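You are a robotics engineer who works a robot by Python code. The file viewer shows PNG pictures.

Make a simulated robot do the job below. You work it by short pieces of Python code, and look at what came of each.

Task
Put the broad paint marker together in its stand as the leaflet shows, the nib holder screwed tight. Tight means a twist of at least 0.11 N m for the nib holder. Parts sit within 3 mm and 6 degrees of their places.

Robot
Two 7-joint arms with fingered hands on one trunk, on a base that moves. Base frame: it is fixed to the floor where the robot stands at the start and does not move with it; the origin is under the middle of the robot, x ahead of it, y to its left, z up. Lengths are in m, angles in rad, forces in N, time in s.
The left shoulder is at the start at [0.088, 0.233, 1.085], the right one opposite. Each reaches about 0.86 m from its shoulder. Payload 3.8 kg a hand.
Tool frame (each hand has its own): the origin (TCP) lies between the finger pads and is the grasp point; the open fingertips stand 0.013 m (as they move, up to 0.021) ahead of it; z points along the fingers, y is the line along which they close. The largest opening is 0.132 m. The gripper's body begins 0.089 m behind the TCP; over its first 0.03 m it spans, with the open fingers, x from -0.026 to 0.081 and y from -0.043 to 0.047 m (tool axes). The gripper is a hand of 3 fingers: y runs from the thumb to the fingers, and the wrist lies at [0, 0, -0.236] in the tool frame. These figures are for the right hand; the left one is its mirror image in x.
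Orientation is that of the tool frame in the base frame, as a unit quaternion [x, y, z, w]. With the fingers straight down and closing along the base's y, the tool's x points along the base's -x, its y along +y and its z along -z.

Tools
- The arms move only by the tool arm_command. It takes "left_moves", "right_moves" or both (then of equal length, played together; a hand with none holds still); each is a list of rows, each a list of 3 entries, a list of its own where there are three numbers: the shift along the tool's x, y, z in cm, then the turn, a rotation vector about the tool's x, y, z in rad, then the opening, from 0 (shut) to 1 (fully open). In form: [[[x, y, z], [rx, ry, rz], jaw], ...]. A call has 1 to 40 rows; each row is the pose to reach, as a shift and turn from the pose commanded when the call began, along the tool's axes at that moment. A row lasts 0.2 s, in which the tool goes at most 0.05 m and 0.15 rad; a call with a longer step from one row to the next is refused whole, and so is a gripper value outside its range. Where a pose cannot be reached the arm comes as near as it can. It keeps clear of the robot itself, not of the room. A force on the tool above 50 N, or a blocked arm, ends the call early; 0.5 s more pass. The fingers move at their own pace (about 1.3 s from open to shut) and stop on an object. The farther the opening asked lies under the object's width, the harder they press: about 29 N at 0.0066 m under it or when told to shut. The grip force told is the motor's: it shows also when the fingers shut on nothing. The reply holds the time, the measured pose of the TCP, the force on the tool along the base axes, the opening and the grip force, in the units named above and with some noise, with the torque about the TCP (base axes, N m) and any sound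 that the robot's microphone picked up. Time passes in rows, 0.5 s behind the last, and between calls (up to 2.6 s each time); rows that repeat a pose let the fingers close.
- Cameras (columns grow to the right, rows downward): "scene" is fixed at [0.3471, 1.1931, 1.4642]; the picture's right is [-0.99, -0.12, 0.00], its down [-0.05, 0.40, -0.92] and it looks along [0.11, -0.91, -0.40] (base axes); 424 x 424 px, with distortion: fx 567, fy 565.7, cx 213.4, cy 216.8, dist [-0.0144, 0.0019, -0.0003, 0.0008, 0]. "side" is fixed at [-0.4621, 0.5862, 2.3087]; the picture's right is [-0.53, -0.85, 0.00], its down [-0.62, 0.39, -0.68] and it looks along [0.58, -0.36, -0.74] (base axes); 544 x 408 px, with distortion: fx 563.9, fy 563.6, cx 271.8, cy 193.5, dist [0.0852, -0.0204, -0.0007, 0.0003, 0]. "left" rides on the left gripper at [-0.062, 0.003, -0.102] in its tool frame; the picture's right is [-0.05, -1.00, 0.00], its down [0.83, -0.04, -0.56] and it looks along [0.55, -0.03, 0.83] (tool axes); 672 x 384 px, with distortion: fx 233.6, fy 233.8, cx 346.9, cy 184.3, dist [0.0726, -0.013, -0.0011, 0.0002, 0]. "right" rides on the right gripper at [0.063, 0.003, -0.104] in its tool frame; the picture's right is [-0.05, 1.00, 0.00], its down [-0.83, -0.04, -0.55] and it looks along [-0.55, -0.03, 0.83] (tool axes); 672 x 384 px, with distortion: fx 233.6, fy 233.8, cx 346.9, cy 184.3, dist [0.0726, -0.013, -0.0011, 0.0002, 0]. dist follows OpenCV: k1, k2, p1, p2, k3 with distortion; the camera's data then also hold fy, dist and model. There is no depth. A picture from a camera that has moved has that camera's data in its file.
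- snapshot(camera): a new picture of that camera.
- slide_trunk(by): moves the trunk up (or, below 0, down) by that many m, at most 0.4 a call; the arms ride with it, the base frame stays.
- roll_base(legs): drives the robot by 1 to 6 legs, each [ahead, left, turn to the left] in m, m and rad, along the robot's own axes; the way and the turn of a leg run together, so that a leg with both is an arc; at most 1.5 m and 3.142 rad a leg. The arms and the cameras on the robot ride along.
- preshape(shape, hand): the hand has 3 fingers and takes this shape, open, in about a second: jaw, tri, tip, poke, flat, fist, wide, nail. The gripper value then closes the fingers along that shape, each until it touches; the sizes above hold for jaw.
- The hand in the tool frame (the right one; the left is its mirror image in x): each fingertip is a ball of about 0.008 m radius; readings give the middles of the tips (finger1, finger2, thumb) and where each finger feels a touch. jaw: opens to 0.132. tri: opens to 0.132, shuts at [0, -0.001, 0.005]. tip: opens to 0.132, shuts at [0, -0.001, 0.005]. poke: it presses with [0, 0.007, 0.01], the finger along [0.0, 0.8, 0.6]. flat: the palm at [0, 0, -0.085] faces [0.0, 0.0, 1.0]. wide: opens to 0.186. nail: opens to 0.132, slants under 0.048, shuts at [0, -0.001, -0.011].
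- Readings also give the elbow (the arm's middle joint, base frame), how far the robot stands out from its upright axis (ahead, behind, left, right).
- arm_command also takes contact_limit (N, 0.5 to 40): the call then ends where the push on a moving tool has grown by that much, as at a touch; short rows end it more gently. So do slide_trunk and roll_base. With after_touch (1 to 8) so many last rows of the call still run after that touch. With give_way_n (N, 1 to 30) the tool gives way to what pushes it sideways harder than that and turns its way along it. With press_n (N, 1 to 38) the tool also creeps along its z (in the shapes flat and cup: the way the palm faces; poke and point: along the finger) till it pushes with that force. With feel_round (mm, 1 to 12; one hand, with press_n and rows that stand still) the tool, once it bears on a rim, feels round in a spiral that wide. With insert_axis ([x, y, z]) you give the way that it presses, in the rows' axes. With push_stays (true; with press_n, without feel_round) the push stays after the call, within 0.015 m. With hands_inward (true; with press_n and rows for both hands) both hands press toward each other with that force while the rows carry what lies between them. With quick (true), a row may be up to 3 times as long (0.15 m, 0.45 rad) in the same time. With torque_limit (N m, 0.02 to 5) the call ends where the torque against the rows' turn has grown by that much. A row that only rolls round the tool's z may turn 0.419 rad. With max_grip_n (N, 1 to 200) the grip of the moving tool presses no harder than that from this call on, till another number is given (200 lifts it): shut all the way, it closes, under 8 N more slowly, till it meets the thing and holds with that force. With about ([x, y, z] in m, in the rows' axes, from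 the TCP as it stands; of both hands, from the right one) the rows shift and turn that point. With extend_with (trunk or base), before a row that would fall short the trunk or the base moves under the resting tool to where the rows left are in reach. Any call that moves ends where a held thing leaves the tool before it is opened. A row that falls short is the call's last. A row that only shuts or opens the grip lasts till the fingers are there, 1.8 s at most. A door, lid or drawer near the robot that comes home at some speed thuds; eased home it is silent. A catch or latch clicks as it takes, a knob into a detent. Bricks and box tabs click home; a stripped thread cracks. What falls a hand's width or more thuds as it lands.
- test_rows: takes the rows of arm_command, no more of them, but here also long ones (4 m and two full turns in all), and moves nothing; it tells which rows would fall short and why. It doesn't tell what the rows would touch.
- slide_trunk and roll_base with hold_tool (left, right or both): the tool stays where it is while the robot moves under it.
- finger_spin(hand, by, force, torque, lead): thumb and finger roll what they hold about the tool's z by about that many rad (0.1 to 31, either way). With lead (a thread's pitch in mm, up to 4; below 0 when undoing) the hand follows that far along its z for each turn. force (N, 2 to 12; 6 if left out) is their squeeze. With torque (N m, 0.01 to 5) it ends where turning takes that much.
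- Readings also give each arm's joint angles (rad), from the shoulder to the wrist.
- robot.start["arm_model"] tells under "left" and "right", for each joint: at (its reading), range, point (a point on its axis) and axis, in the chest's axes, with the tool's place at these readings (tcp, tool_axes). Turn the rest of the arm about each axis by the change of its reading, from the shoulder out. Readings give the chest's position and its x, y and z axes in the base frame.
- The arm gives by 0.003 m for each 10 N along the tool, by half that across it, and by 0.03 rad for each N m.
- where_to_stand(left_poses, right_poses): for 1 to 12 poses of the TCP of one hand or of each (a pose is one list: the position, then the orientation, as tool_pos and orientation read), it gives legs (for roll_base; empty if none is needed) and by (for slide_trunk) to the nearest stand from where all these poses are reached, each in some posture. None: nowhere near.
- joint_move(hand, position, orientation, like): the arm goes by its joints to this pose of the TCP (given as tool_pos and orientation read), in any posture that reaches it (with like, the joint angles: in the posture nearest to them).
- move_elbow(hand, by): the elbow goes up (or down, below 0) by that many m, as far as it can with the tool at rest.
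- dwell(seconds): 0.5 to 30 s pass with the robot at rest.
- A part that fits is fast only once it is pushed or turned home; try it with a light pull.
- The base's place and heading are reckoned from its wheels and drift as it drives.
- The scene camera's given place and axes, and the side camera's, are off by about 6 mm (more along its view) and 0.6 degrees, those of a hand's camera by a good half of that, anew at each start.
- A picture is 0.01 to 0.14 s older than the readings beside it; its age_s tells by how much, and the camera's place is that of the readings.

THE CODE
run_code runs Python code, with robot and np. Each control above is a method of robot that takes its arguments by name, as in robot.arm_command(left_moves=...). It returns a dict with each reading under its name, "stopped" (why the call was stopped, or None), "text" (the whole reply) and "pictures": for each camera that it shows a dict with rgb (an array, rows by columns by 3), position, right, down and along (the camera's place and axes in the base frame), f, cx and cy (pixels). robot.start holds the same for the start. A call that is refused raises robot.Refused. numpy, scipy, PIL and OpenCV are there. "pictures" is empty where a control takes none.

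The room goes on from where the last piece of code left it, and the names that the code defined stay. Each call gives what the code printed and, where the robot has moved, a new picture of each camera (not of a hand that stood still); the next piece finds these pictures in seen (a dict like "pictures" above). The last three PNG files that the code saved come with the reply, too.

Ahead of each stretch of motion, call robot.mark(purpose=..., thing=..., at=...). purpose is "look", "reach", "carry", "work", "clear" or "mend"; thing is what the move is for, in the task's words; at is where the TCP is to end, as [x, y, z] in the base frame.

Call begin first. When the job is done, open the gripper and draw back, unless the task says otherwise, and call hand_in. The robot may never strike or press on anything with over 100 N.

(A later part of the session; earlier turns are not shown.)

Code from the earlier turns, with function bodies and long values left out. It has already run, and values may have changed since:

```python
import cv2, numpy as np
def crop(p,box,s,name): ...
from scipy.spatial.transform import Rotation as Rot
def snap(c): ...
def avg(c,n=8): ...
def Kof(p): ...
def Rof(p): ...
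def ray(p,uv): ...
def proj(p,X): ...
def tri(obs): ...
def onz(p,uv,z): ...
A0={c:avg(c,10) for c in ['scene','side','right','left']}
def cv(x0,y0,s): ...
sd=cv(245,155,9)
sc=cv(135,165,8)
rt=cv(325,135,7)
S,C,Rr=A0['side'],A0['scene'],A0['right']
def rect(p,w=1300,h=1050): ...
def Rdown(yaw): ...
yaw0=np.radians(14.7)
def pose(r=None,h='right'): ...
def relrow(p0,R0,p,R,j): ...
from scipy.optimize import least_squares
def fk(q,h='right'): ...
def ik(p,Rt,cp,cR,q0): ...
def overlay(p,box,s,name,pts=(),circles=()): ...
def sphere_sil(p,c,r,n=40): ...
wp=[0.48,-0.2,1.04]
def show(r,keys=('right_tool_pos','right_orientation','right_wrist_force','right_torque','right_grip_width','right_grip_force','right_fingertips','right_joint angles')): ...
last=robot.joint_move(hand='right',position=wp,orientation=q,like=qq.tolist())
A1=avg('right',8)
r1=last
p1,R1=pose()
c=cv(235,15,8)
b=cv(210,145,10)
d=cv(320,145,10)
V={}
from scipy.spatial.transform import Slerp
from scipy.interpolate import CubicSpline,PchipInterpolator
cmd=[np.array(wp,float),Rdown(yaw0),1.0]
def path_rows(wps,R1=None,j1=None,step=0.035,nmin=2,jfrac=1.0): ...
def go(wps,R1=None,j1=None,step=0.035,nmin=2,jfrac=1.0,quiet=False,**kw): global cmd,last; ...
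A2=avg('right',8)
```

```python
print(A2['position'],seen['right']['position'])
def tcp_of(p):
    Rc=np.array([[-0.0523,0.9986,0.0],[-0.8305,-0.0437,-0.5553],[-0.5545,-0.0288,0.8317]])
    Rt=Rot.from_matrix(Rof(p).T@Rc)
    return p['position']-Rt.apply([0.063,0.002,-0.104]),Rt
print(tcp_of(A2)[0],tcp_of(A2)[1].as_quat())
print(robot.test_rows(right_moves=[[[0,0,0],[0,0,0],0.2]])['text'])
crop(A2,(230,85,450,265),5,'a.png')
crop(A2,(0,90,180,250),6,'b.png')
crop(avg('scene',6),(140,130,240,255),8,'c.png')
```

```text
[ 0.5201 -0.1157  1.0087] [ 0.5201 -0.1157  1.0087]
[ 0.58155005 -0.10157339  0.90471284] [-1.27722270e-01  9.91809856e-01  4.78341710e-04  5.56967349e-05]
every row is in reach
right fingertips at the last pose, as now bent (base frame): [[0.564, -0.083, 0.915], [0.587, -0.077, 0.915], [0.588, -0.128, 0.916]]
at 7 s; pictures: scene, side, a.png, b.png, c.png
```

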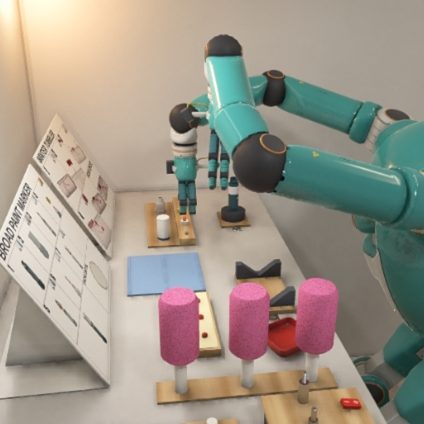

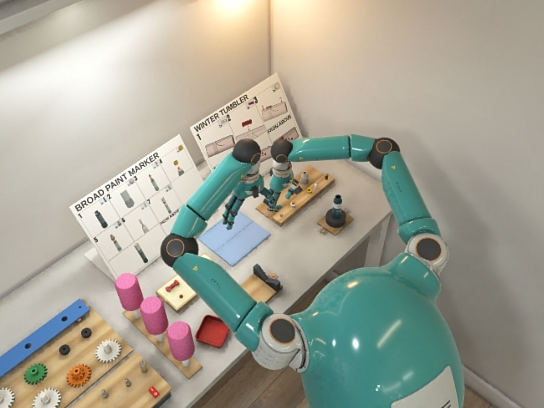

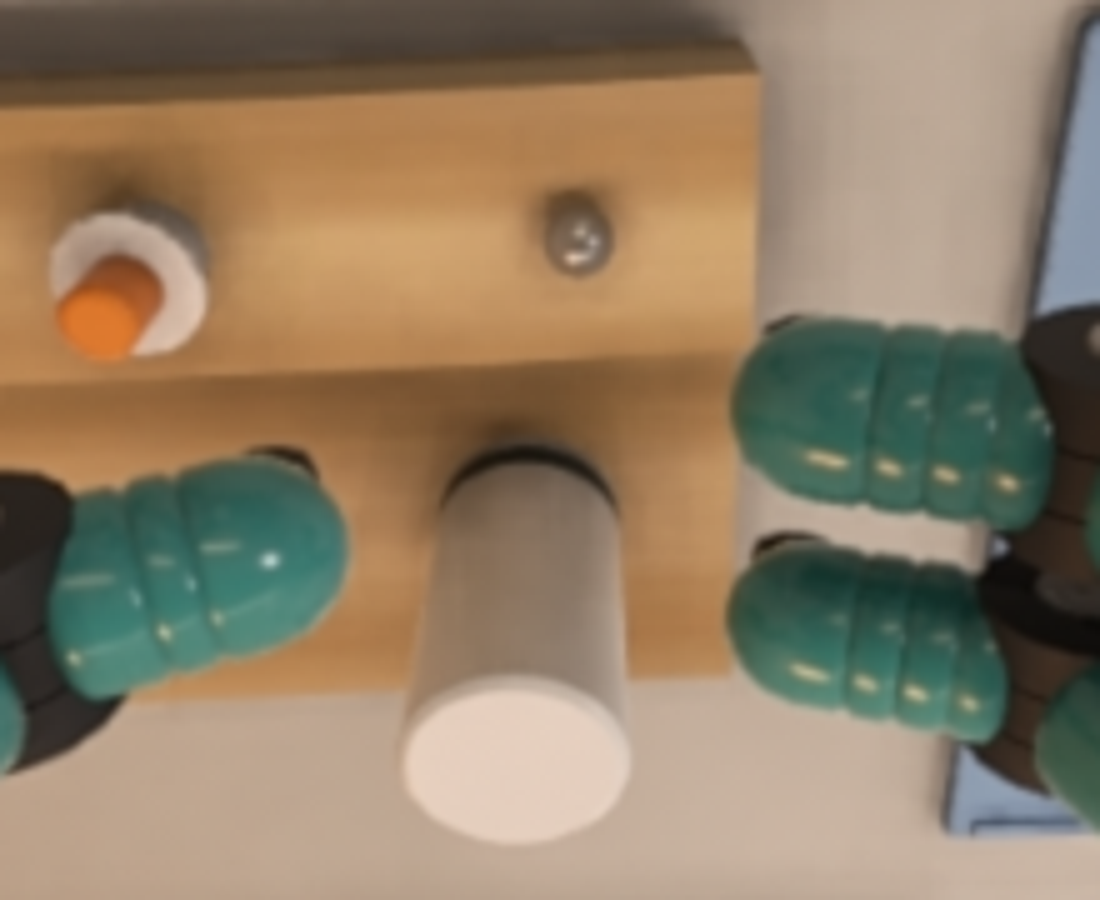

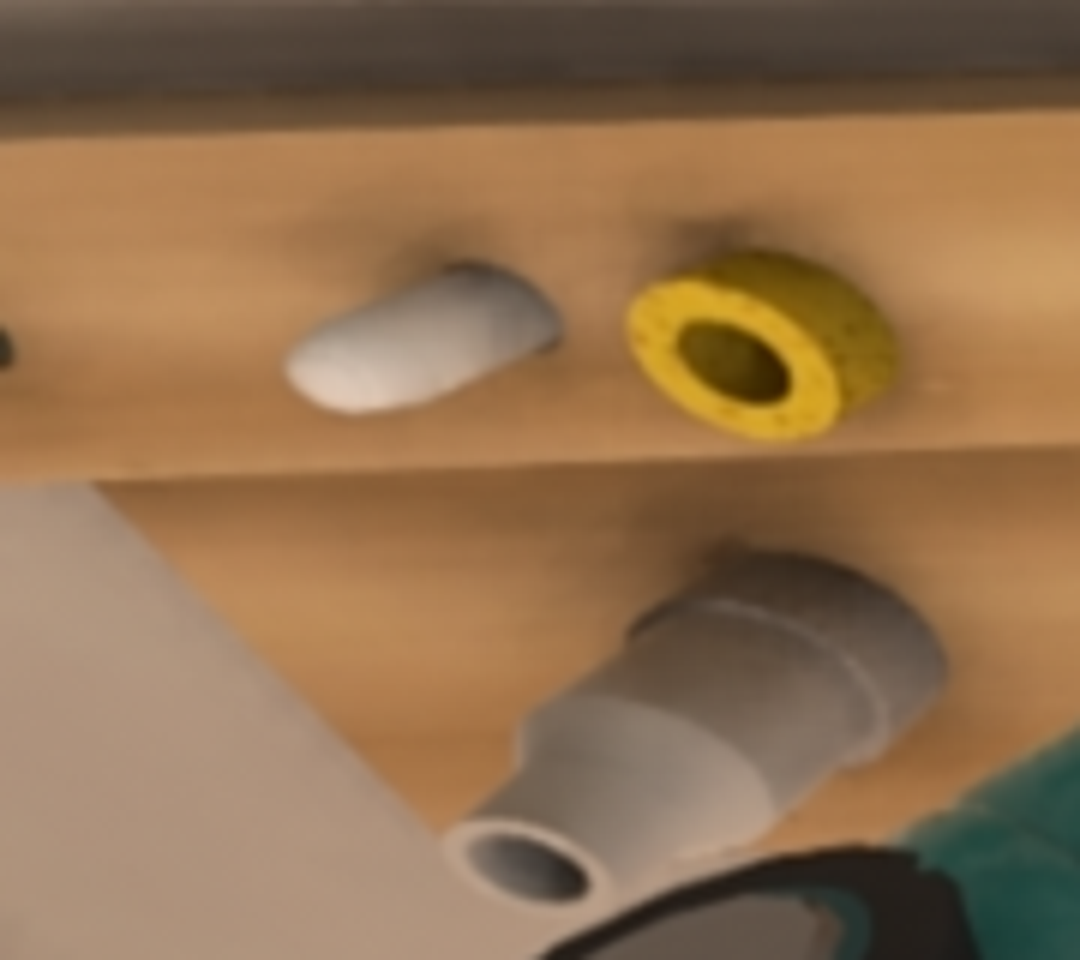

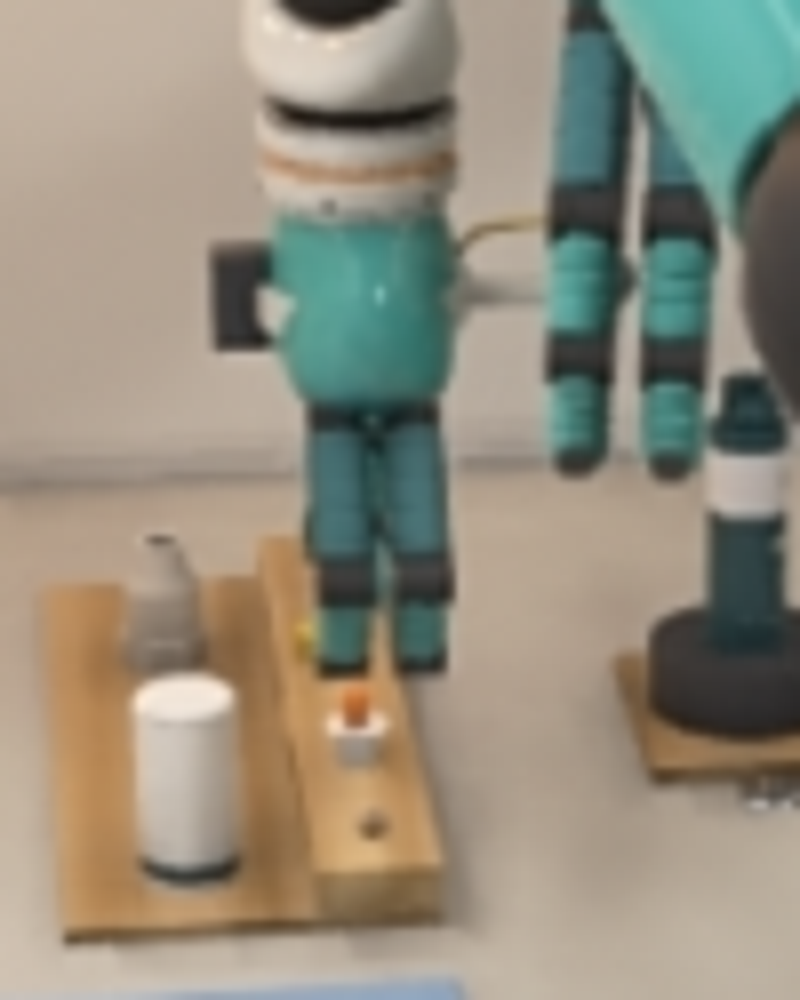

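```python
a=cv(230,85,5);b=cv(0,90,6)
V['v2']=(A2,last,{'rNL':a(760,72),'rFL':a(752,350),'bFL':a(731,676),'ball':a(579,242),'valve':a(98,323),'flange':a(128,283),'cap':a(517,760),
 'collar':b(734,361),'holder':b(527,866),'nibW':b(330,372)})
FX={'side':(S,{'mouth':sd(839,374),'ball':sd(328,541),'valve':sd(434,414),'collar':sd(577,315),'holder':sd(537,158),'rNL':sd(320,612),'rNR':sd(808,208),'bFL':sd(96,482),'bFR':sd(585,93),'pNL':sd(812,716),'pFL':sd(651,608),'pNR':sd(975,573),'rFL':sd(245,565),'sL':sd(708,686)}),
'scene':(C,{'mouth':sc(787,103),'ball':sc(413,543),'valve':sc(395,410),'collar':sc(364,349),'holder':sc(199,261),'cap':sc(224,415),'rNL':sc(482,588),'rNR':sc(403,257),'bFL':sc(103,652),'bFR':sc(82,305),'pNL':sc(924,480),'pFL':sc(692,491),'rFL':sc(357,592),'rFR':sc(298,258),'pFR':sc(653,373)})}
def cam_adj(p,dr,dt):
    # dr, dt in the camera's own axes
    R=Rof(p);u,_,vt=np.linalg.svd(R);R=u@vt
    R2=Rot.from_rotvec(dr).as_matrix()@R
    o=dict(p);o['right'],o['down'],o['along']=R2;o['position']=p['position']+R.T@dt
    return o
def BA(verbose=True,tipobs=None):
    names=sorted({k for v in V.values() for k in v[2]})
    X0={}
    for k in names:
        ob=[(v[0],v[2][k]) for v in V.values() if k in v[2]]+[(f[0],f[1][k]) for f in FX.values() if k in f[1]]
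        if len(ob)>=2: X0[k]=tri(ob)[0]
    names=list(X0);vn=list(V);fn=list(FX)
    x0=np.r_[np.zeros(6+6*len(vn)+6*len(fn)),np.concatenate([X0[k] for k in names])]
    def unpack(x):
        m=x[:6];cams={}
        for i,v in enumerate(vn):
            e=x[6+6*i:12+6*i];cams[v]=cam_adj(V[v][0],m[:3]+e[:3],m[3:]+e[3:])
        o=6+6*len(vn)
        for i,v in enumerate(fn):
            e=x[o+6*i:o+6*i+6];cams[v]=cam_adj(FX[v][0],e[:3],e[3:])
        o+=6*len(fn)
        return m,cams,dict(zip(names,x[o:].reshape(-1,3)))
    def f(x):
        m,cams,X=unpack(x);r=[m[:3]/0.006,m[3:]/0.004]
        for i in range(len(vn)):
            e=x[6+6*i:12+6*i];r+=[e[:3]/0.0012,e[3:]/0.0005]
        o=6+6*len(vn)
        for i in range(len(fn)):
            e=x[o+6*i:o+6*i+6];r+=[e[:3]/0.01,e[3:]/0.007]
        for v in vn+fn:
            F=V[v][2] if v in V else FX[v][1];ks=[k for k in F if k in X]
            if not ks: continue
            w=np.array([1.5 if k.startswith('nib') else 0.4 for k in ks])[:,None]
            r.append(((proj(cams[v],[X[k] for k in ks])-np.array([F[k] for k in ks]))/w).ravel())
        for grp in (['rNL','rNR','rFL','rFR'],['pNL','pNR','pFL','pFR'],['bFL','bFR'],['sL','sR']):
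            z=np.array([X[k][2] for k in grp]);r.append((z-z.mean())/0.0003)
        if tipobs: r.append(tipobs(m))
        return np.concatenate(r)
    s=least_squares(f,x0,loss='soft_l1',x_scale=1e-3)
    m,cams,X=unpack(s.x)
    if verbose:
        print('mount',np.degrees(m[:3]).round(2),(m[3:]*1000).round(1),'cost',round(s.cost,1),len(s.fun))
        for k in X: print(k,X[k].round(4),end='; ')
        print()
    return m,cams,X
m,cams,X=BA()
for v in V:
    F=V[v][2];print(v,{k:(proj(cams[v],X[k])[0]-F[k]).round(1).tolist() for k in F if np.abs(proj(cams[v],X[k])[0]-F[k]).max()>0.6})
```

```text
mount [-0.15 -0.2  -0.07] [ 2.7 -0.8 -0.4] cost 18.8 210
bFL [ 0.6677 -0.0518  0.8337]; bFR [ 0.7403 -0.3316  0.8338]; ball [ 0.5777 -0.101   0.8536]; cap [ 0.636  -0.0977  0.8955]; collar [ 0.6187 -0.244   0.8593]; flange [ 0.5924 -0.1589  0.8621]; holder [ 0.6808 -0.2671  0.88  ]; mouth [ 0.4733 -0.2524  0.9538]; nibG [ 0.6398 -0.3335  0.8653]; nibW [ 0.6226 -0.2743  0.8681]; pFL [ 0.4986 -0.1944  0.8343]; pFR [ 0.5233 -0.2913  0.8343]; pNL [ 0.4225 -0.2143  0.8342]; pNR [ 0.4478 -0.3097  0.8342]; rFL [ 0.5907 -0.0717  0.8489]; rFR [ 0.6634 -0.3516  0.849 ]; rNL [ 0.5523 -0.082   0.849 ]; rNR [ 0.6253 -0.3609  0.8489]; sL [ 0.4574 -0.1922  0.8322]; sR [ 0.4882 -0.3127  0.8323]; valve [ 0.5929 -0.159   0.8737]; 
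v1 {}
v0 {'pNL': [0.7, -0.0], 'sL': [0.8, -0.0]}
v2 {}
at 7 s; pictures: none, as the robot has not moved
```

```python
a=cv(230,85,5);e1=cv(130,140,8);e2=cv(455,110,8)
t2=np.array([[0.564,-0.083,0.915],[0.587,-0.077,0.915],[0.588,-0.128,0.916]])
t2t=Rdown(yaw0).inv().apply(t2-[0.581,-0.101,0.905]);print(t2t)
t0t=np.array(robot.start['right_fingertips'])
SIL=[(t2t[2],[a(347,548),a(333,497),a(335,595),a(300,635),a(250,457)]),
(t2t[0],[a(732,412),a(745,365),a(780,330),a(745,455),a(790,492),a(820,318)]),
(t2t[1],[a(728,620),a(745,575),a(790,547),a(745,665),a(790,700)]),
(t0t[2],[e1(500,183),e1(560,192),e1(620,225),e1(655,270),e1(670,320),e1(660,375)]),
(t0t[0],[e2(400,128),e2(330,145),e2(270,190),e2(235,250),e2(230,295)]),
(t0t[1],[e2(270,485),e2(200,503),e2(150,550),e2(130,590)])]
Rc=np.array([[-0.0523,0.9986,0.0],[-0.8305,-0.0437,-0.5553],[-0.5545,-0.0288,0.8317]])
camT=dict(A2);camT['right'],camT['down'],camT['along']=Rc;camT['position']=np.array([0.063,0.002,-0.104])
def silres(m,r):
    cT=cam_adj(camT,m[:3],m[3:6]);out=[]
    for c_,uvs in SIL:
        for uv in uvs:
            o,d=ray(cT,uv);v=c_-o;out.append(np.linalg.norm(v-d*(v@d))-r)
    return np.array(out)
s=least_squares(lambda x:np.r_[silres(np.r_[m[:3],x[:3]],x[3])/0.0005],[0,0,0,0.0085],x_scale=1e-3)
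print(s.x*1000,(s.fun*0.5).round(1))
print(cam_adj(camT,m[:3],s.x[:3])['position'],cam_adj(camT,m[:3],m[3:])['position'])
cT=cam_adj(camT,m[:3],s.x[:3]);cT['rgb']=A2['rgb']
overlay(cT,(230,125,450,255),5,'a.png',circles=[sphere_sil(cT,t,s.x[3]) for t in t2t])
cT['rgb']=A0['right']['rgb']
overlay(cT,(130,110,560,230),3,'b.png',circles=[sphere_sil(cT,t,s.x[3]) for t in t0t])
```

```text
[[ 1.18759088e-02  2.17247046e-02 -1.00000000e-02]
 [-1.18937972e-02  2.16918784e-02 -1.00000000e-02]
 [ 8.05902344e-05 -2.78925349e-02 -1.10000000e-02]]
[ 2.0176857  -2.11614909  7.09271265  7.78453759] [-0.7 -0.4 -0.3  0.7  0.4 -0.1 -0.5 -0.7  0.2  0.4 -0.8 -0.2 -0.5 -0.7
 -0.3  0.   1.2  1.   0.5 -0.  -0.2 -0.2 -0.3 -0.1 -0.2 -0.1  0.1  0.4
  0.5  0.4  0.5]
[ 0.06071892  0.00390205 -0.09692649] [ 0.06376206  0.00478412 -0.10388463]
at 7 s; pictures: a.png, b.png
```

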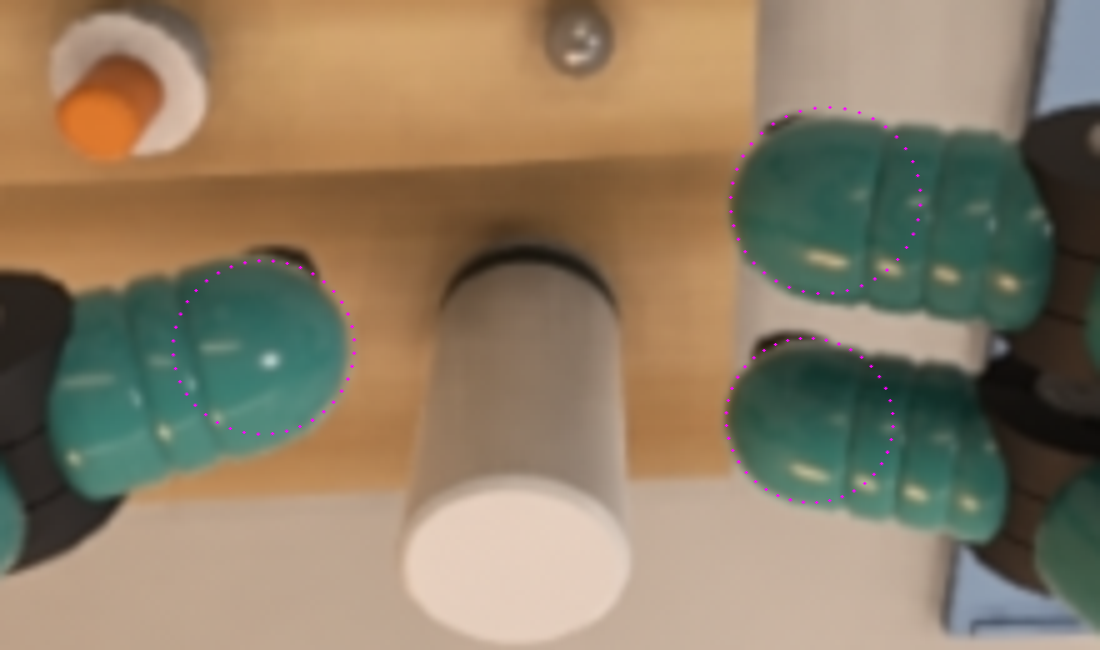

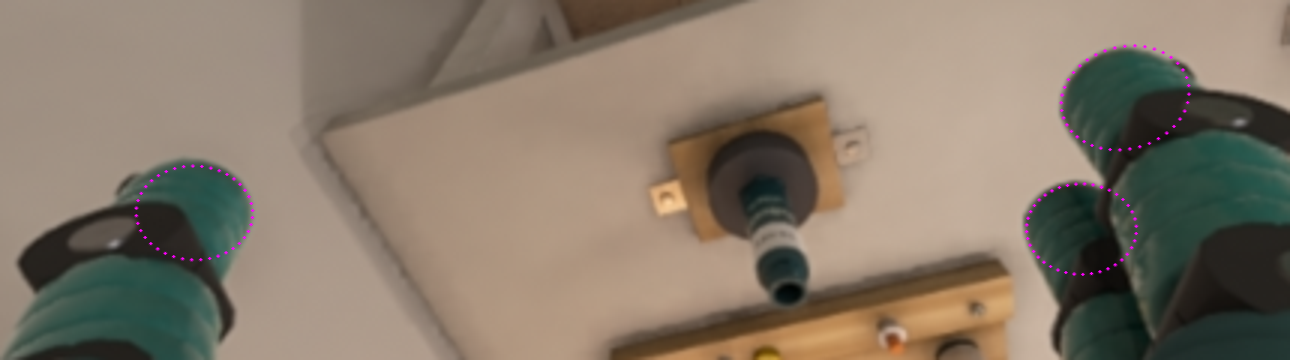

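```python
for rr in (0.008,0.0085):
    m,cams,X=BA(tipobs=lambda m:silres(m,rr)/0.0006)
    print((silres(m,rr)*1000).round(1))
m,cams,X=BA(verbose=False,tipobs=lambda m:silres(m,0.008)/0.0006)
def size(cam,P,uv1,uv2):
    o,d1=ray(cam,uv1);_,d2=ray(cam,uv2);return np.linalg.norm(P-o)*np.linalg.norm(d1-d2)
a=cv(230,85,5)
print('ball d',size(cams['v2'],X['ball'],a(545,242),a(613,242)))
def circ(cam,c,r,n=36):
    th=np.linspace(0,2*np.pi,n,endpoint=False)
    return proj(cam,np.array(c)+r*np.c_[np.cos(th),np.sin(th),0*th])
c2_=cams['v2']
overlay(c2_,(225,110,370,260),7,'a.png',circles=[circ(c2_,X['flange'],0.011),circ(c2_,X['valve'],0.005),circ(c2_,X['cap'],0.016),sphere_sil(c2_,X['ball'],0.005,16)])
overlay(c2_,(30,120,170,250),7,'b.png',circles=[circ(c2_,X['collar'],0.0105),circ(c2_,X['collar'],0.0055),circ(c2_,X['holder'],0.005),circ(c2_,X['holder'],0.007)])
c1_=cams['v1']
overlay(c1_,(255,55,320,120),14,'c.png',circles=[circ(c1_,X['mouth'],0.008),circ(c1_,X['mouth'],0.011)])
```

```text
mount [-0.07 -0.32  0.08] [ 1.7 -2.3  7.4] cost 28.6 241
bFL [ 0.6713 -0.0511  0.8262]; bFR [ 0.7448 -0.3312  0.8263]; ball [ 0.5812 -0.1007  0.8461]; cap [ 0.6395 -0.0973  0.8882]; collar [ 0.6228 -0.2438  0.8518]; flange [ 0.5961 -0.1587  0.8547]; holder [ 0.685  -0.2668  0.8726]; mouth [ 0.477  -0.2527  0.9463]; nibG [ 0.6441 -0.3334  0.8578]; nibW [ 0.6267 -0.2742  0.8606]; pFL [ 0.5023 -0.1946  0.8266]; pFR [ 0.5273 -0.2915  0.8266]; pNL [ 0.4261 -0.2147  0.8265]; pNR [ 0.4517 -0.3101  0.8265]; rFL [ 0.5941 -0.0714  0.8414]; rFR [ 0.6678 -0.3514  0.8415]; rNL [ 0.5557 -0.0818  0.8414]; rNR [ 0.6297 -0.3609  0.8414]; sL [ 0.461  -0.1924  0.8245]; sR [ 0.4923 -0.3131  0.8245]; valve [ 0.5966 -0.1588  0.8663]; 
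[-0.9 -0.6 -0.5  0.5  0.2 -0.1 -0.5 -0.8  0.   0.1 -1.  -0.3 -0.6 -0.7
 -0.6 -0.3  0.8  0.6  0.2 -0.1 -0.2 -0.1 -0.3 -0.1 -0.1 -0.   0.   0.4
  0.5  0.4  0.5]
mount [-0.09 -0.37  0.08] [ 1.4 -2.4  8.5] cost 34.6 241
bFL [ 0.6718 -0.0509  0.8251]; bFR [ 0.7452 -0.331   0.8251]; ball [ 0.5816 -0.1006  0.845 ]; cap [ 0.6399 -0.0972  0.8871]; collar [ 0.6233 -0.2438  0.8506]; flange [ 0.5965 -0.1586  0.8536]; holder [ 0.6855 -0.2667  0.8713]; mouth [ 0.4775 -0.2528  0.9452]; nibG [ 0.6446 -0.3333  0.8565]; nibW [ 0.6273 -0.2742  0.8594]; pFL [ 0.5028 -0.1945  0.8254]; pFR [ 0.5277 -0.2915  0.8255]; pNL [ 0.4265 -0.2146  0.8254]; pNR [ 0.4522 -0.3101  0.8254]; rFL [ 0.5946 -0.0712  0.8403]; rFR [ 0.6683 -0.3513  0.8403]; rNL [ 0.5561 -0.0817  0.8403]; rNR [ 0.6301 -0.3608  0.8402]; sL [ 0.4615 -0.1924  0.8233]; sR [ 0.4927 -0.313   0.8233]; valve [ 0.597  -0.1587  0.8652]; 
[-1.3 -1.  -1.1 -0.3 -0.2 -0.3 -0.7 -1.1 -0.2 -0.4 -1.4 -0.5 -0.6 -0.9
 -1.  -1.   0.4  0.3  0.1 -0.2 -0.3 -0.3 -0.7 -0.2 -0.   0.1  0.2  0.1
  0.5  0.5  0.6]
ball d 0.009429972680604718
at 7 s; pictures: a.png, b.png, c.png
```

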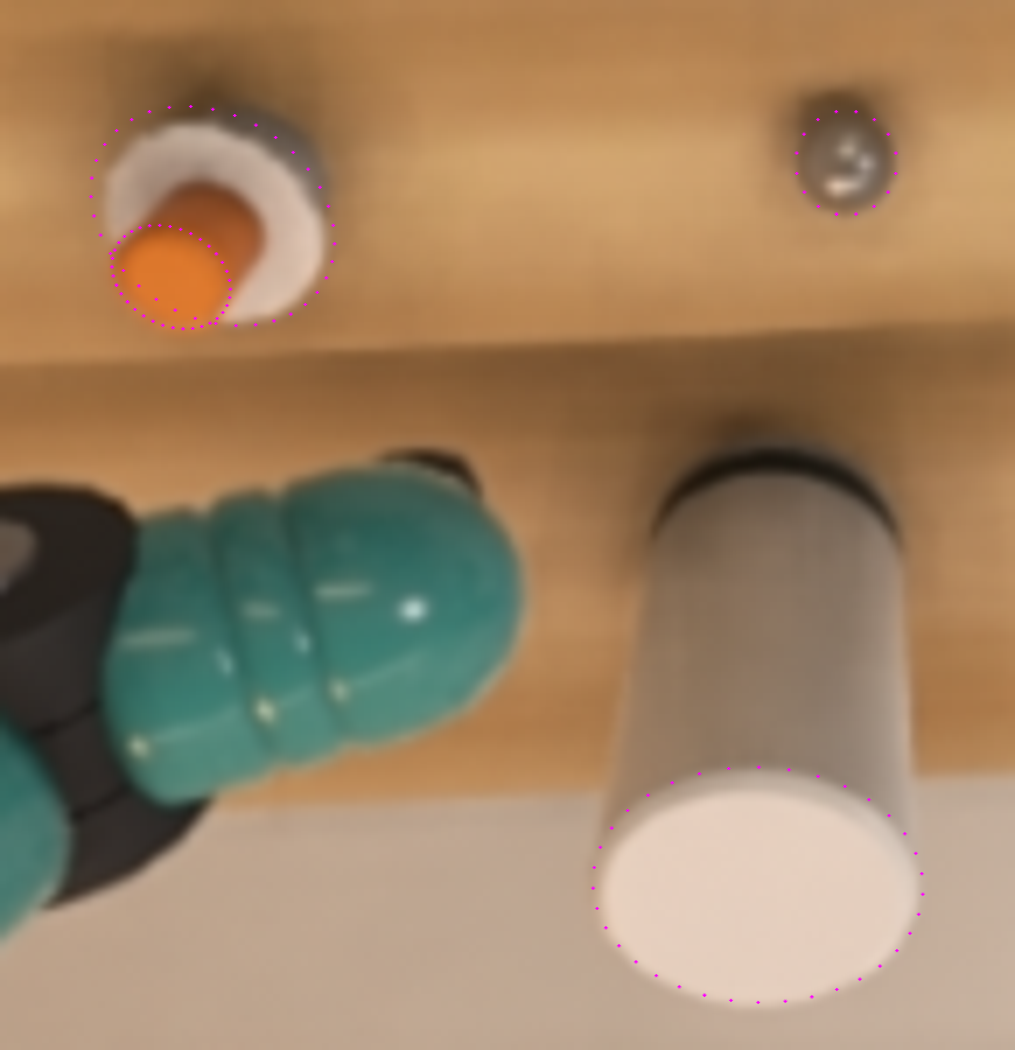

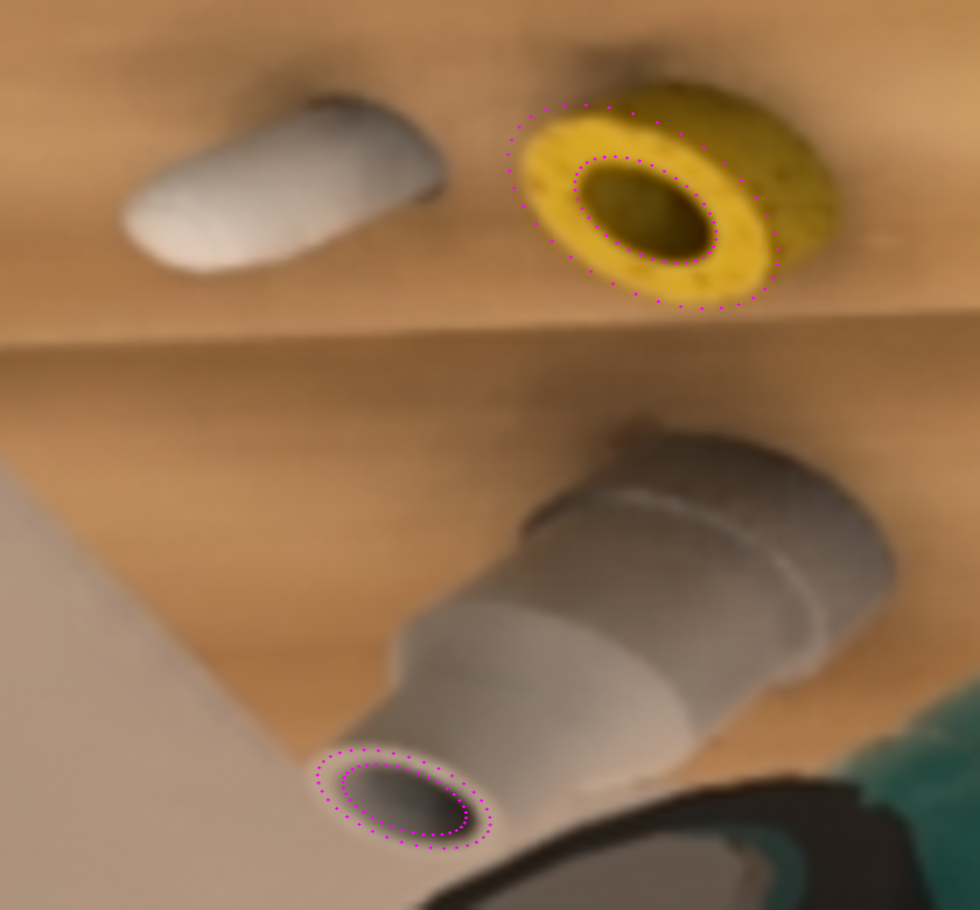

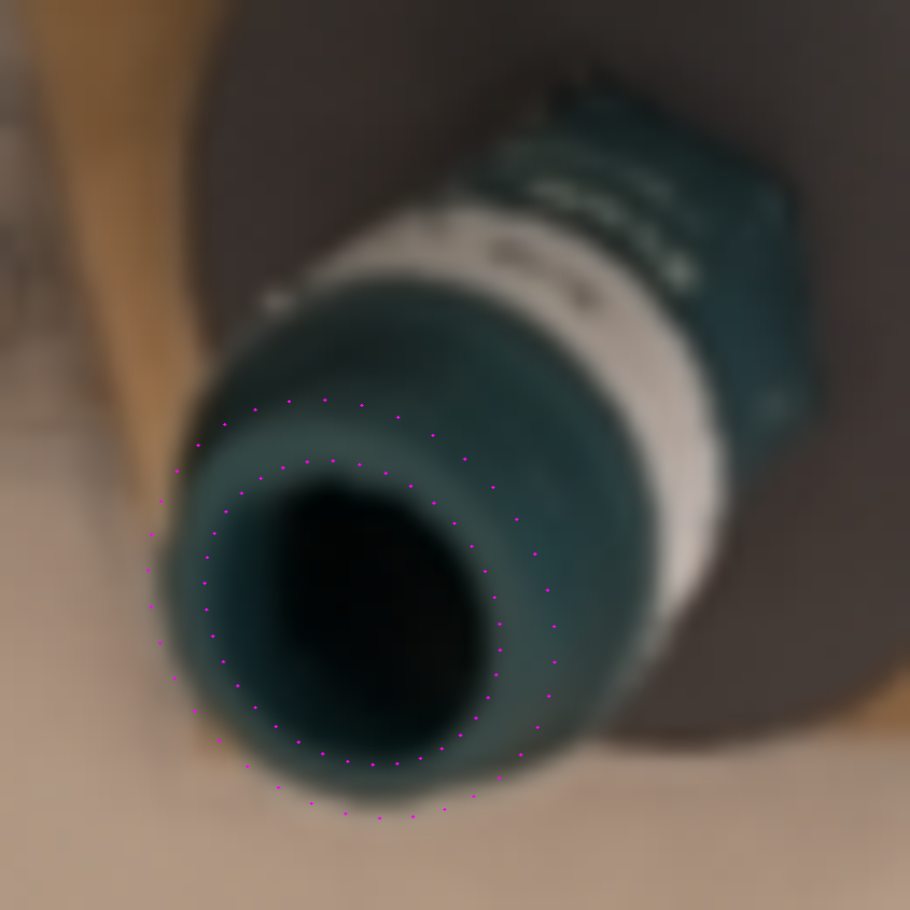

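```python
cT=cam_adj(camT,m[:3],m[3:]);print(cT['position'])
def onx(p,uv,x):
    o,d=ray(p,uv);return o+d*(x-o[0])/d[0]
crop(A2,(50,130,320,330),4,'a.png')
crop(A2,(370,125,640,325),4,'b.png')
print('thumb DIP',onx(cT,(219,190),0.010),'PIP',onx(cT,(108,256),0.012))
print('f1 DIP',onx(cT,(457,153),0.022),'PIP',onx(cT,(574,200),0.024))
```

```text
[ 0.06070432  0.00358319 -0.09653113]
thumb DIP [ 0.01       -0.04828249 -0.02056982] PIP [ 0.012      -0.06144586 -0.05261692]
f1 DIP [ 0.022       0.04051392 -0.02162359] PIP [ 0.024       0.05404623 -0.05189107]
at 7 s; pictures: a.png, b.png
```

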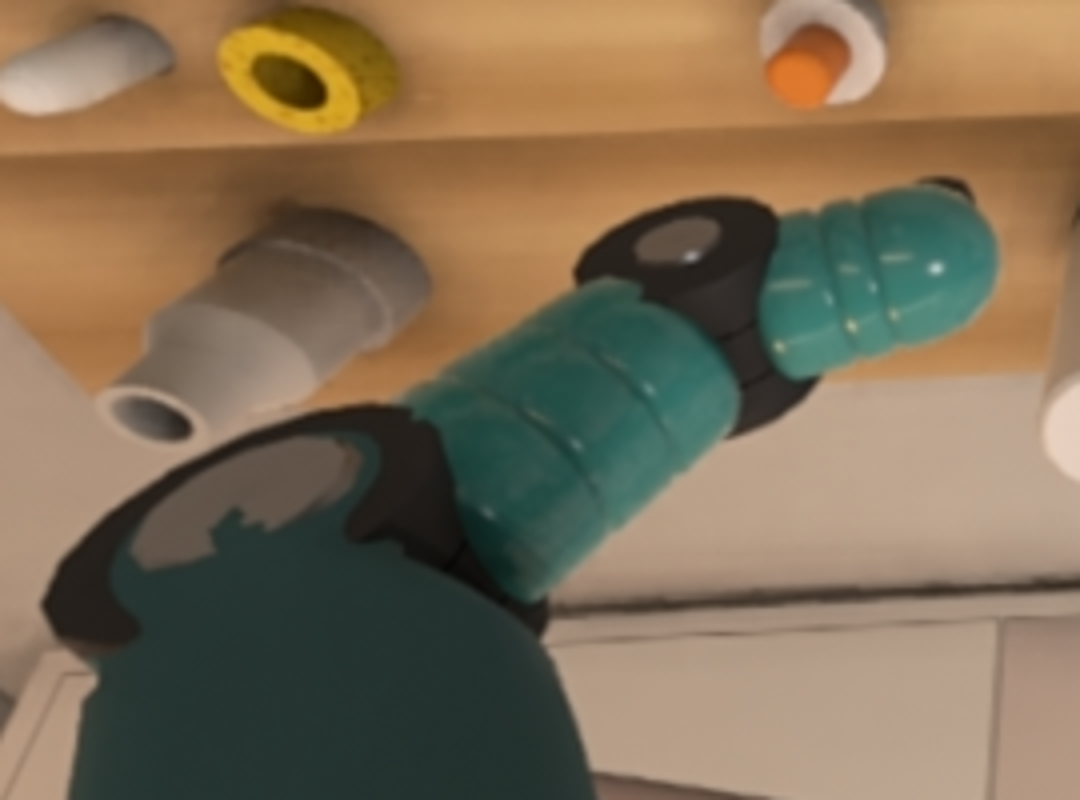

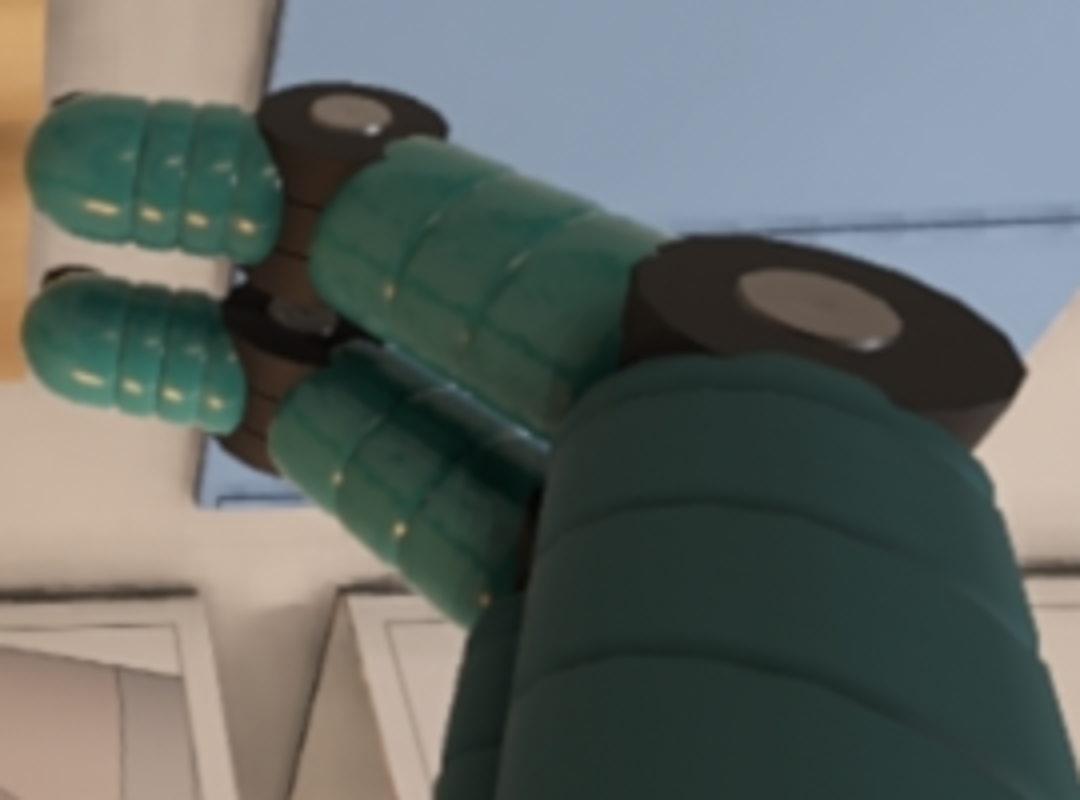

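```python
Rw=Rdown(yaw0)
tg=X['ball']-Rw.apply([0.0045,-0.001,0]);print(tg)
robot.mark(purpose='reach',thing='mixing ball',at=[float(tg[0]),float(tg[1]),0.855])
last=robot.preshape(shape='tip',hand='right');show(last)
def rows_to(pts,R=None,j=None):
    p0,R0,j0=cmd
    js=j if isinstance(j,(list,np.ndarray)) else [j0 if j is None else j]*len(pts)
    return [relrow(p0,R0,p,R or R0,jj) for p,jj in zip(pts,js)]
def play(pts,R=None,j=None,quiet=False,**kw):
    global last,cmd
    rows=rows_to(pts,R,j)
    last=robot.arm_command(right_moves=rows,**kw)
    cmd=[np.array(pts[-1],float),R or cmd[1],rows[-1][2]]
    if last['stopped']:
        print('STOPPED',last['stopped']);cmd[0]=np.array(last['right_tool_pos'])
    if not quiet: show(last)
    return last
zs=0.905-np.array([0.1,0.2,0.4,0.7,1.1,1.7,2.5,3.2,3.7,3.9])/100
pts=[np.r_[cmd[0][:2]+(tg[:2]-cmd[0][:2])*min(1,(i+1)/6),z] for i,z in enumerate(zs)]
play(pts,j=0.16)
```

```text
[ 0.58527758 -0.09863017  0.8461141 ]
t: 7.8
right_tool_pos: [0.5819, -0.102, 0.9032]
right_orientation: [-0.128, 0.992, 0.001, 0.001]
right_wrist_force: [0.1, 0.0, -0.3]
right_torque: [0.01, 0.0, 0.02]
right_grip_width: 0.1291
right_grip_force: 0.0
right_shape: tip
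right_fingertips: [[0.0123, 0.0733, 0.0063], [-0.0124, 0.0729, 0.0056], [0.0001, -0.0715, 0.0061]]
right_joint angles: [2.236, 0.873, -1.649, 1.391, -1.241, 1.422, 2.258]
right_elbow: [0.3878, -0.3235, 1.1743]
chest position: [0.041, -0.0008, 1.0763]
t: 10.3
right_tool_pos: [0.5866, -0.099, 0.8659]
right_orientation: [-0.128, 0.992, 0.0, 0.001]
right_wrist_force: [0.0, 0.0, 0.0]
right_torque: [0.0, 0.01, -0.02]
right_grip_width: 0.0207
right_grip_force: 0.1
right_shape: tip
right_fingertips: [[0.012, 0.0141, 0.004], [-0.0121, 0.0161, 0.0041], [-0.0004, -0.0177, 0.0028]]
right_joint angles: [2.176, 0.843, -1.665, 1.379, -1.279, 1.363, 2.262]
right_elbow: [0.3933, -0.3183, 1.1541]
right joints allow a turn about the tool's z of: [0.698, -5.236]
chest position: [0.041, -0.0008, 1.0763]
at 10 s; pictures: scene, right, side
```

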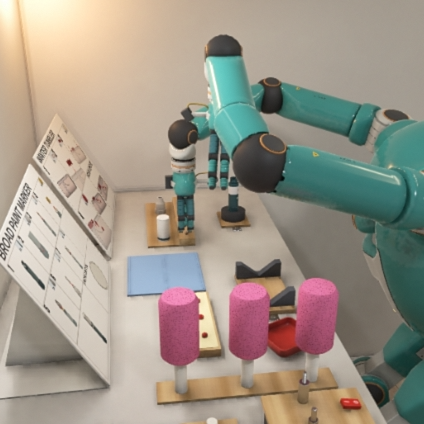

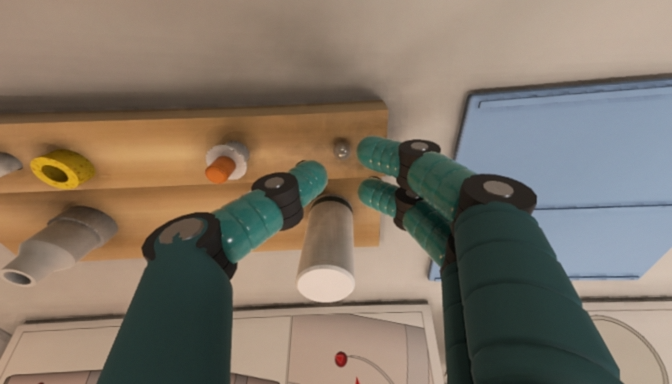

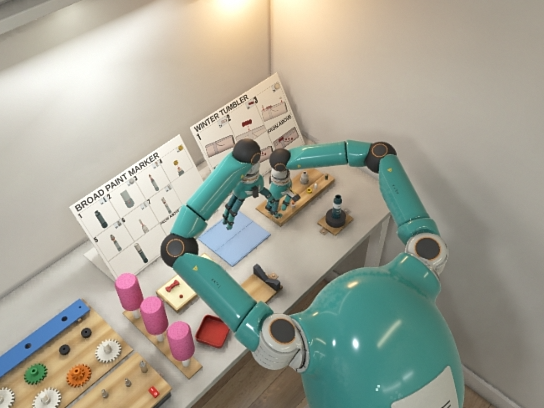

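```python
A3=avg('right',8);r3=last
def cam_now(p): return cam_adj(p,m[:3],m[3:])
def tool_from_cam(c):
    cT=cam_adj(camT,m[:3],m[3:])
    Rt=Rot.from_matrix(Rof(c).T@Rof(cT));return c['position']-Rt.apply(cT['position']),Rt
c3=cam_now(A3);print(tool_from_cam(c3)[0],cmd[0])
cT=cam_adj(camT,m[:3],m[3:])
overlay(c3,(280,95,420,225),8,'a.png',pts=proj(c3,[X[k] for k in ['ball','rNL','rFL']]),circles=[sphere_sil(cT,np.array(t),0.008) for t in last['right_fingertips']])
crop(A3,(280,95,420,225),8,'b.png')
overlay(c3,(0,130,400,310),3,'c.png',pts=proj(c3,[X[k] for k in ['valve','flange','collar','holder','cap','bFL']]))
```

```text
[ 0.58558167 -0.09779918  0.86595121] [ 0.58527758 -0.09863017  0.866     ]
at 10 s; pictures: a.png, b.png, c.png
```

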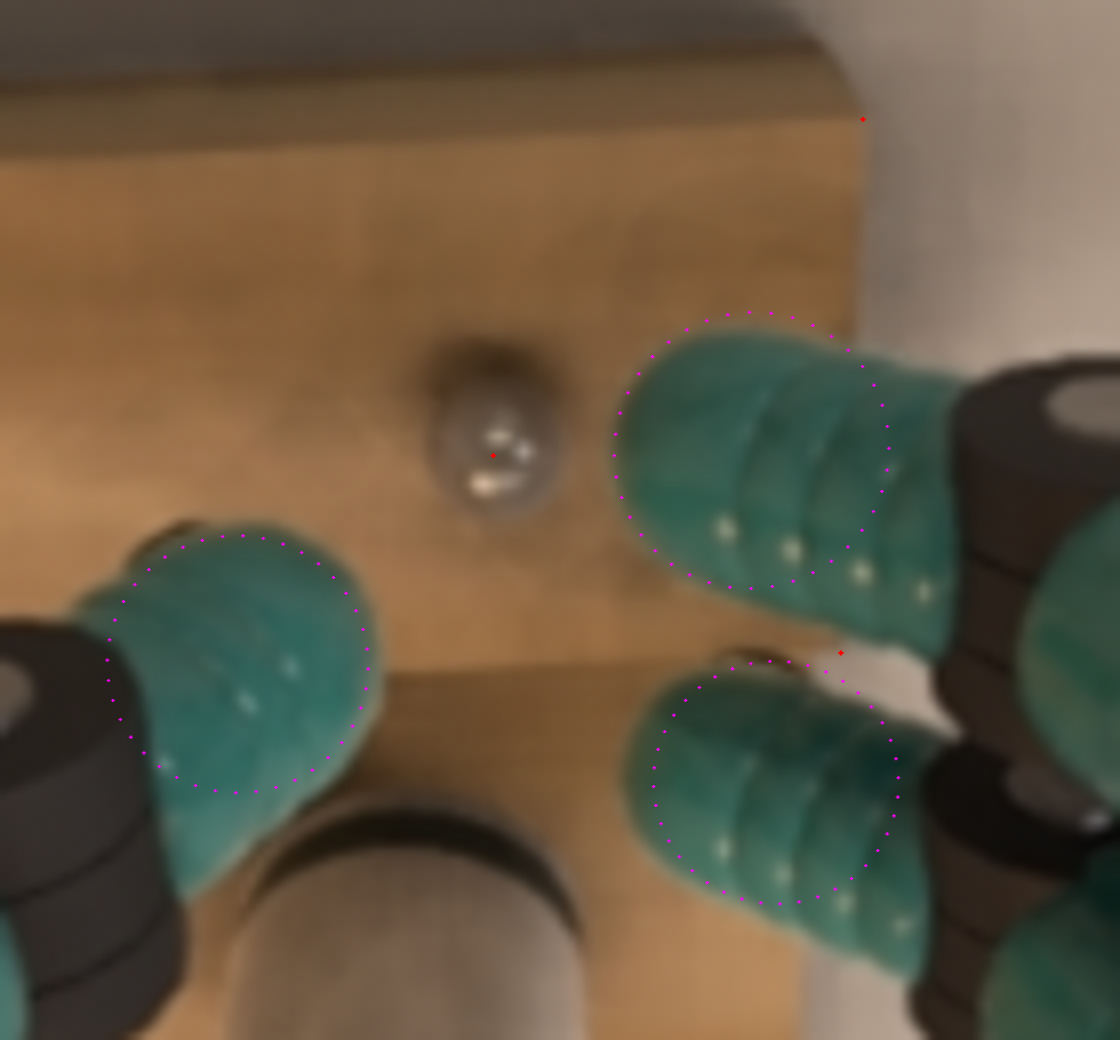

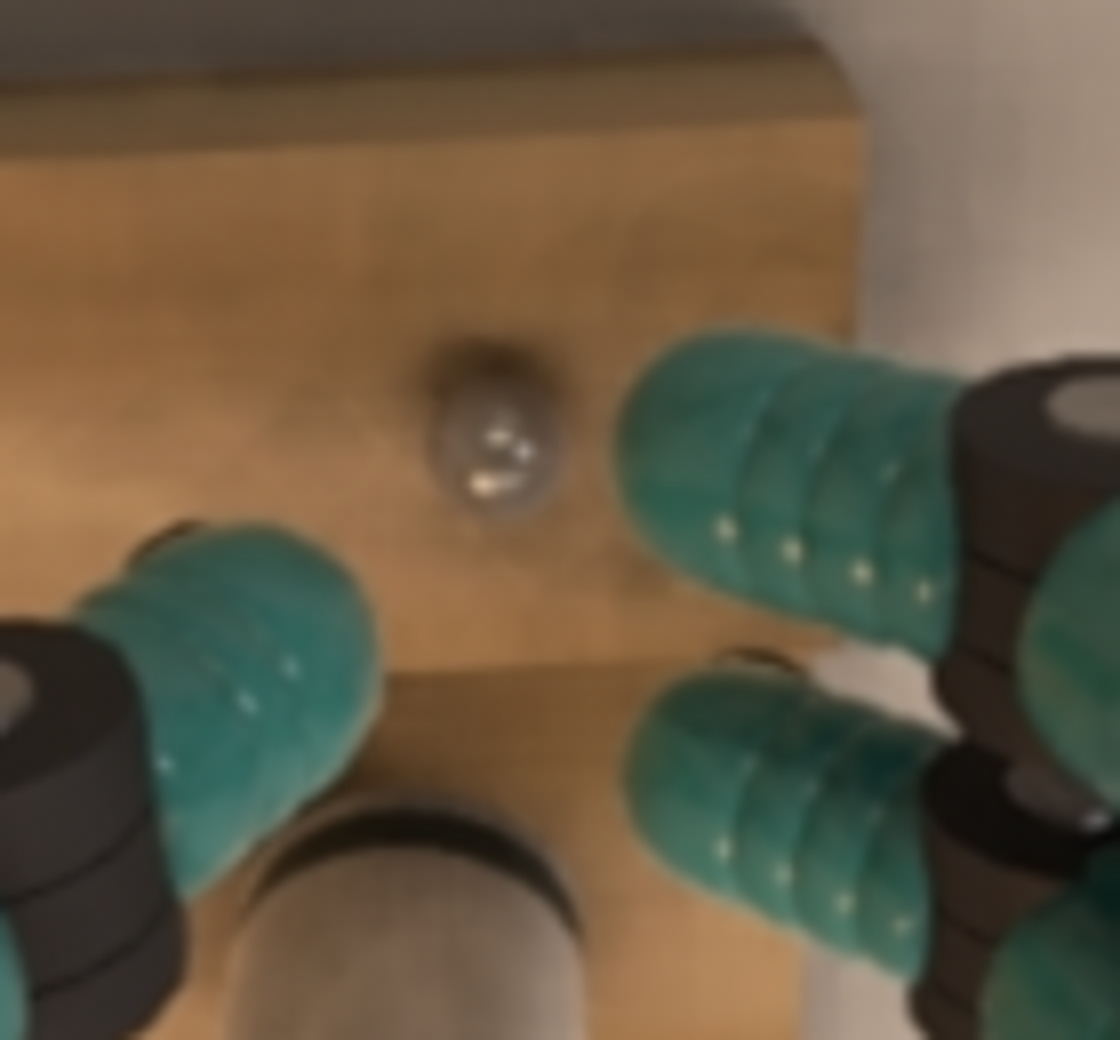

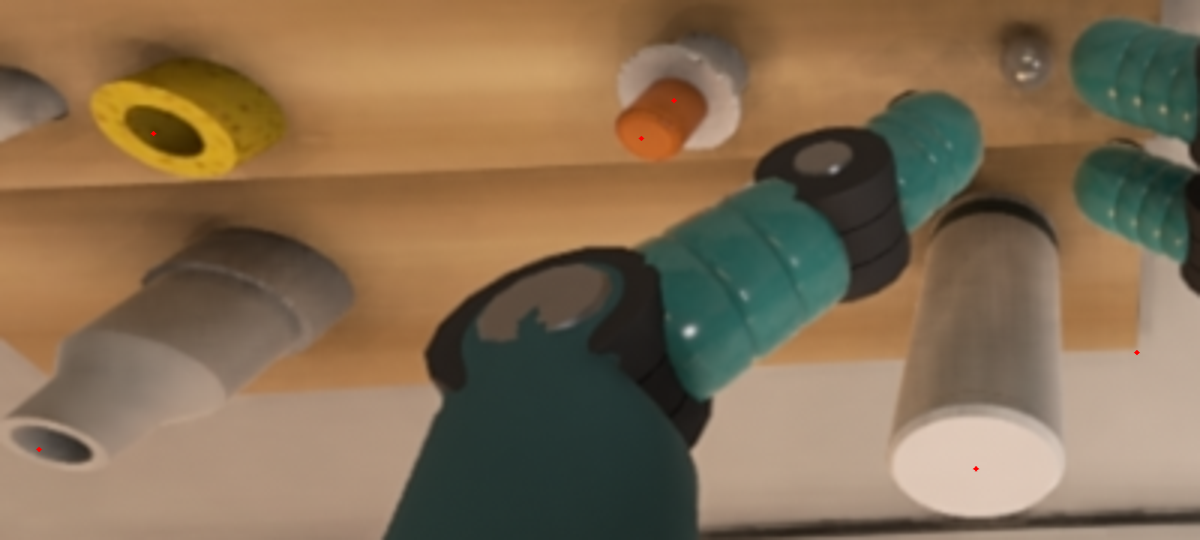

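```python
a=cv(280,95,8);b=cv(0,130,3)
V['v3']=(A3,r3,{'ball':a(498,452),'rNL':a(866,118),'rFL':a(843,648),'valve':b(646,133),'flange':b(680,96),'collar':b(164,131),'holder':b(52,444),'cap':b(978,465),'bFL':b(1139,348)})
def silres2(m):
    cT=cam_adj(camT,m[:3],m[3:6]);out=[]
    for i,(c_,uvs) in enumerate(SIL):
        r=0.0086 if c_[1]<0 else 0.0079
        for uv in uvs:
            o,d=ray(cT,uv);v=c_-o;out.append(np.linalg.norm(v-d*(v@d))-r)
    return np.array(out)
m,cams,X=BA(tipobs=lambda m:silres2(m)/0.0006)
cT=cam_adj(camT,m[:3],m[3:]);print(cT['position'],(silres2(m)*1000).round(1))
pt,Rt=tool_from_cam(cams['v3']);print(pt,'ball in tool',Rt.inv().apply(X['ball']-pt),'rail',pt[2]-X['rNL'][2])
def fit_tip(uvs,x,r):
    def f(v):
        out=[]
        for uv in uvs:
            o,d=ray(cT,uv);w=np.array([x,v[0],v[1]])-o;out.append(np.linalg.norm(w-d*(w@d))-v[2])
        return np.r_[out,(v[2]-r)*0.3]*1000
    o,d=ray(cT,np.mean(uvs,0));g=o+d*(x-o[0])/d[0]
    return least_squares(f,[g[1],g[2],r],x_scale=1e-3).x.round(4)
print('thumb',fit_tip([a(245,523),a(310,540),a(360,590),a(381,670),a(368,740),a(190,532)],0,0.0086))
print('f1',fit_tip([a(750,329),a(690,340),a(640,385),a(616,455),a(635,525),a(690,577)],0.012,0.0079))
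print('f2',fit_tip([a(730,666),a(680,680),a(640,720),a(623,775),a(640,840),a(690,885)],-0.012,0.0079))
```

```text
mount [-0.15 -0.33  0.04] [ 2.  -2.3  8. ] cost 33.7 265
bFL [ 0.6714 -0.0503  0.8247]; bFR [ 0.745  -0.3309  0.8247]; ball [ 0.5814 -0.1001  0.845 ]; cap [ 0.6396 -0.0968  0.8873]; collar [ 0.623  -0.2434  0.8505]; flange [ 0.5962 -0.1582  0.8531]; holder [ 0.6855 -0.2665  0.8709]; mouth [ 0.4771 -0.2523  0.9454]; nibG [ 0.6441 -0.3331  0.8566]; nibW [ 0.6269 -0.2738  0.8592]; pFL [ 0.5023 -0.194   0.8255]; pFR [ 0.5272 -0.2911  0.8256]; pNL [ 0.426  -0.2141  0.8255]; pNR [ 0.4516 -0.3097  0.8255]; rFL [ 0.5944 -0.0707  0.8402]; rFR [ 0.6678 -0.3511  0.8403]; rNL [ 0.5559 -0.0811  0.8402]; rNR [ 0.6297 -0.3605  0.8402]; sL [ 0.4609 -0.1919  0.8235]; sR [ 0.4921 -0.3126  0.8235]; valve [ 0.5965 -0.1583  0.8651]; 
[ 0.06034705  0.00390793 -0.09609334] [-1.  -0.8 -0.8 -0.1 -0.4 -0.3 -0.7 -0.8 -0.1  0.  -0.9 -0.5 -0.6 -0.6
 -0.8 -0.4  0.3  0.3  0.1 -0.1 -0.2 -0.2 -0.3 -0.1 -0.1 -0.   0.1  0.5
  0.6  0.4  0.5]
[ 0.58557935 -0.09793101  0.86650394] ball in tool [ 0.00457322 -0.00107244  0.02148029] rail 0.02625776786481715
thumb [-0.0171  0.0019  0.0089]
f1 [0.014  0.0031 0.0075]
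f2 [0.014  0.0046 0.0076]
at 10 s; pictures: none, as the robot has not moved
```

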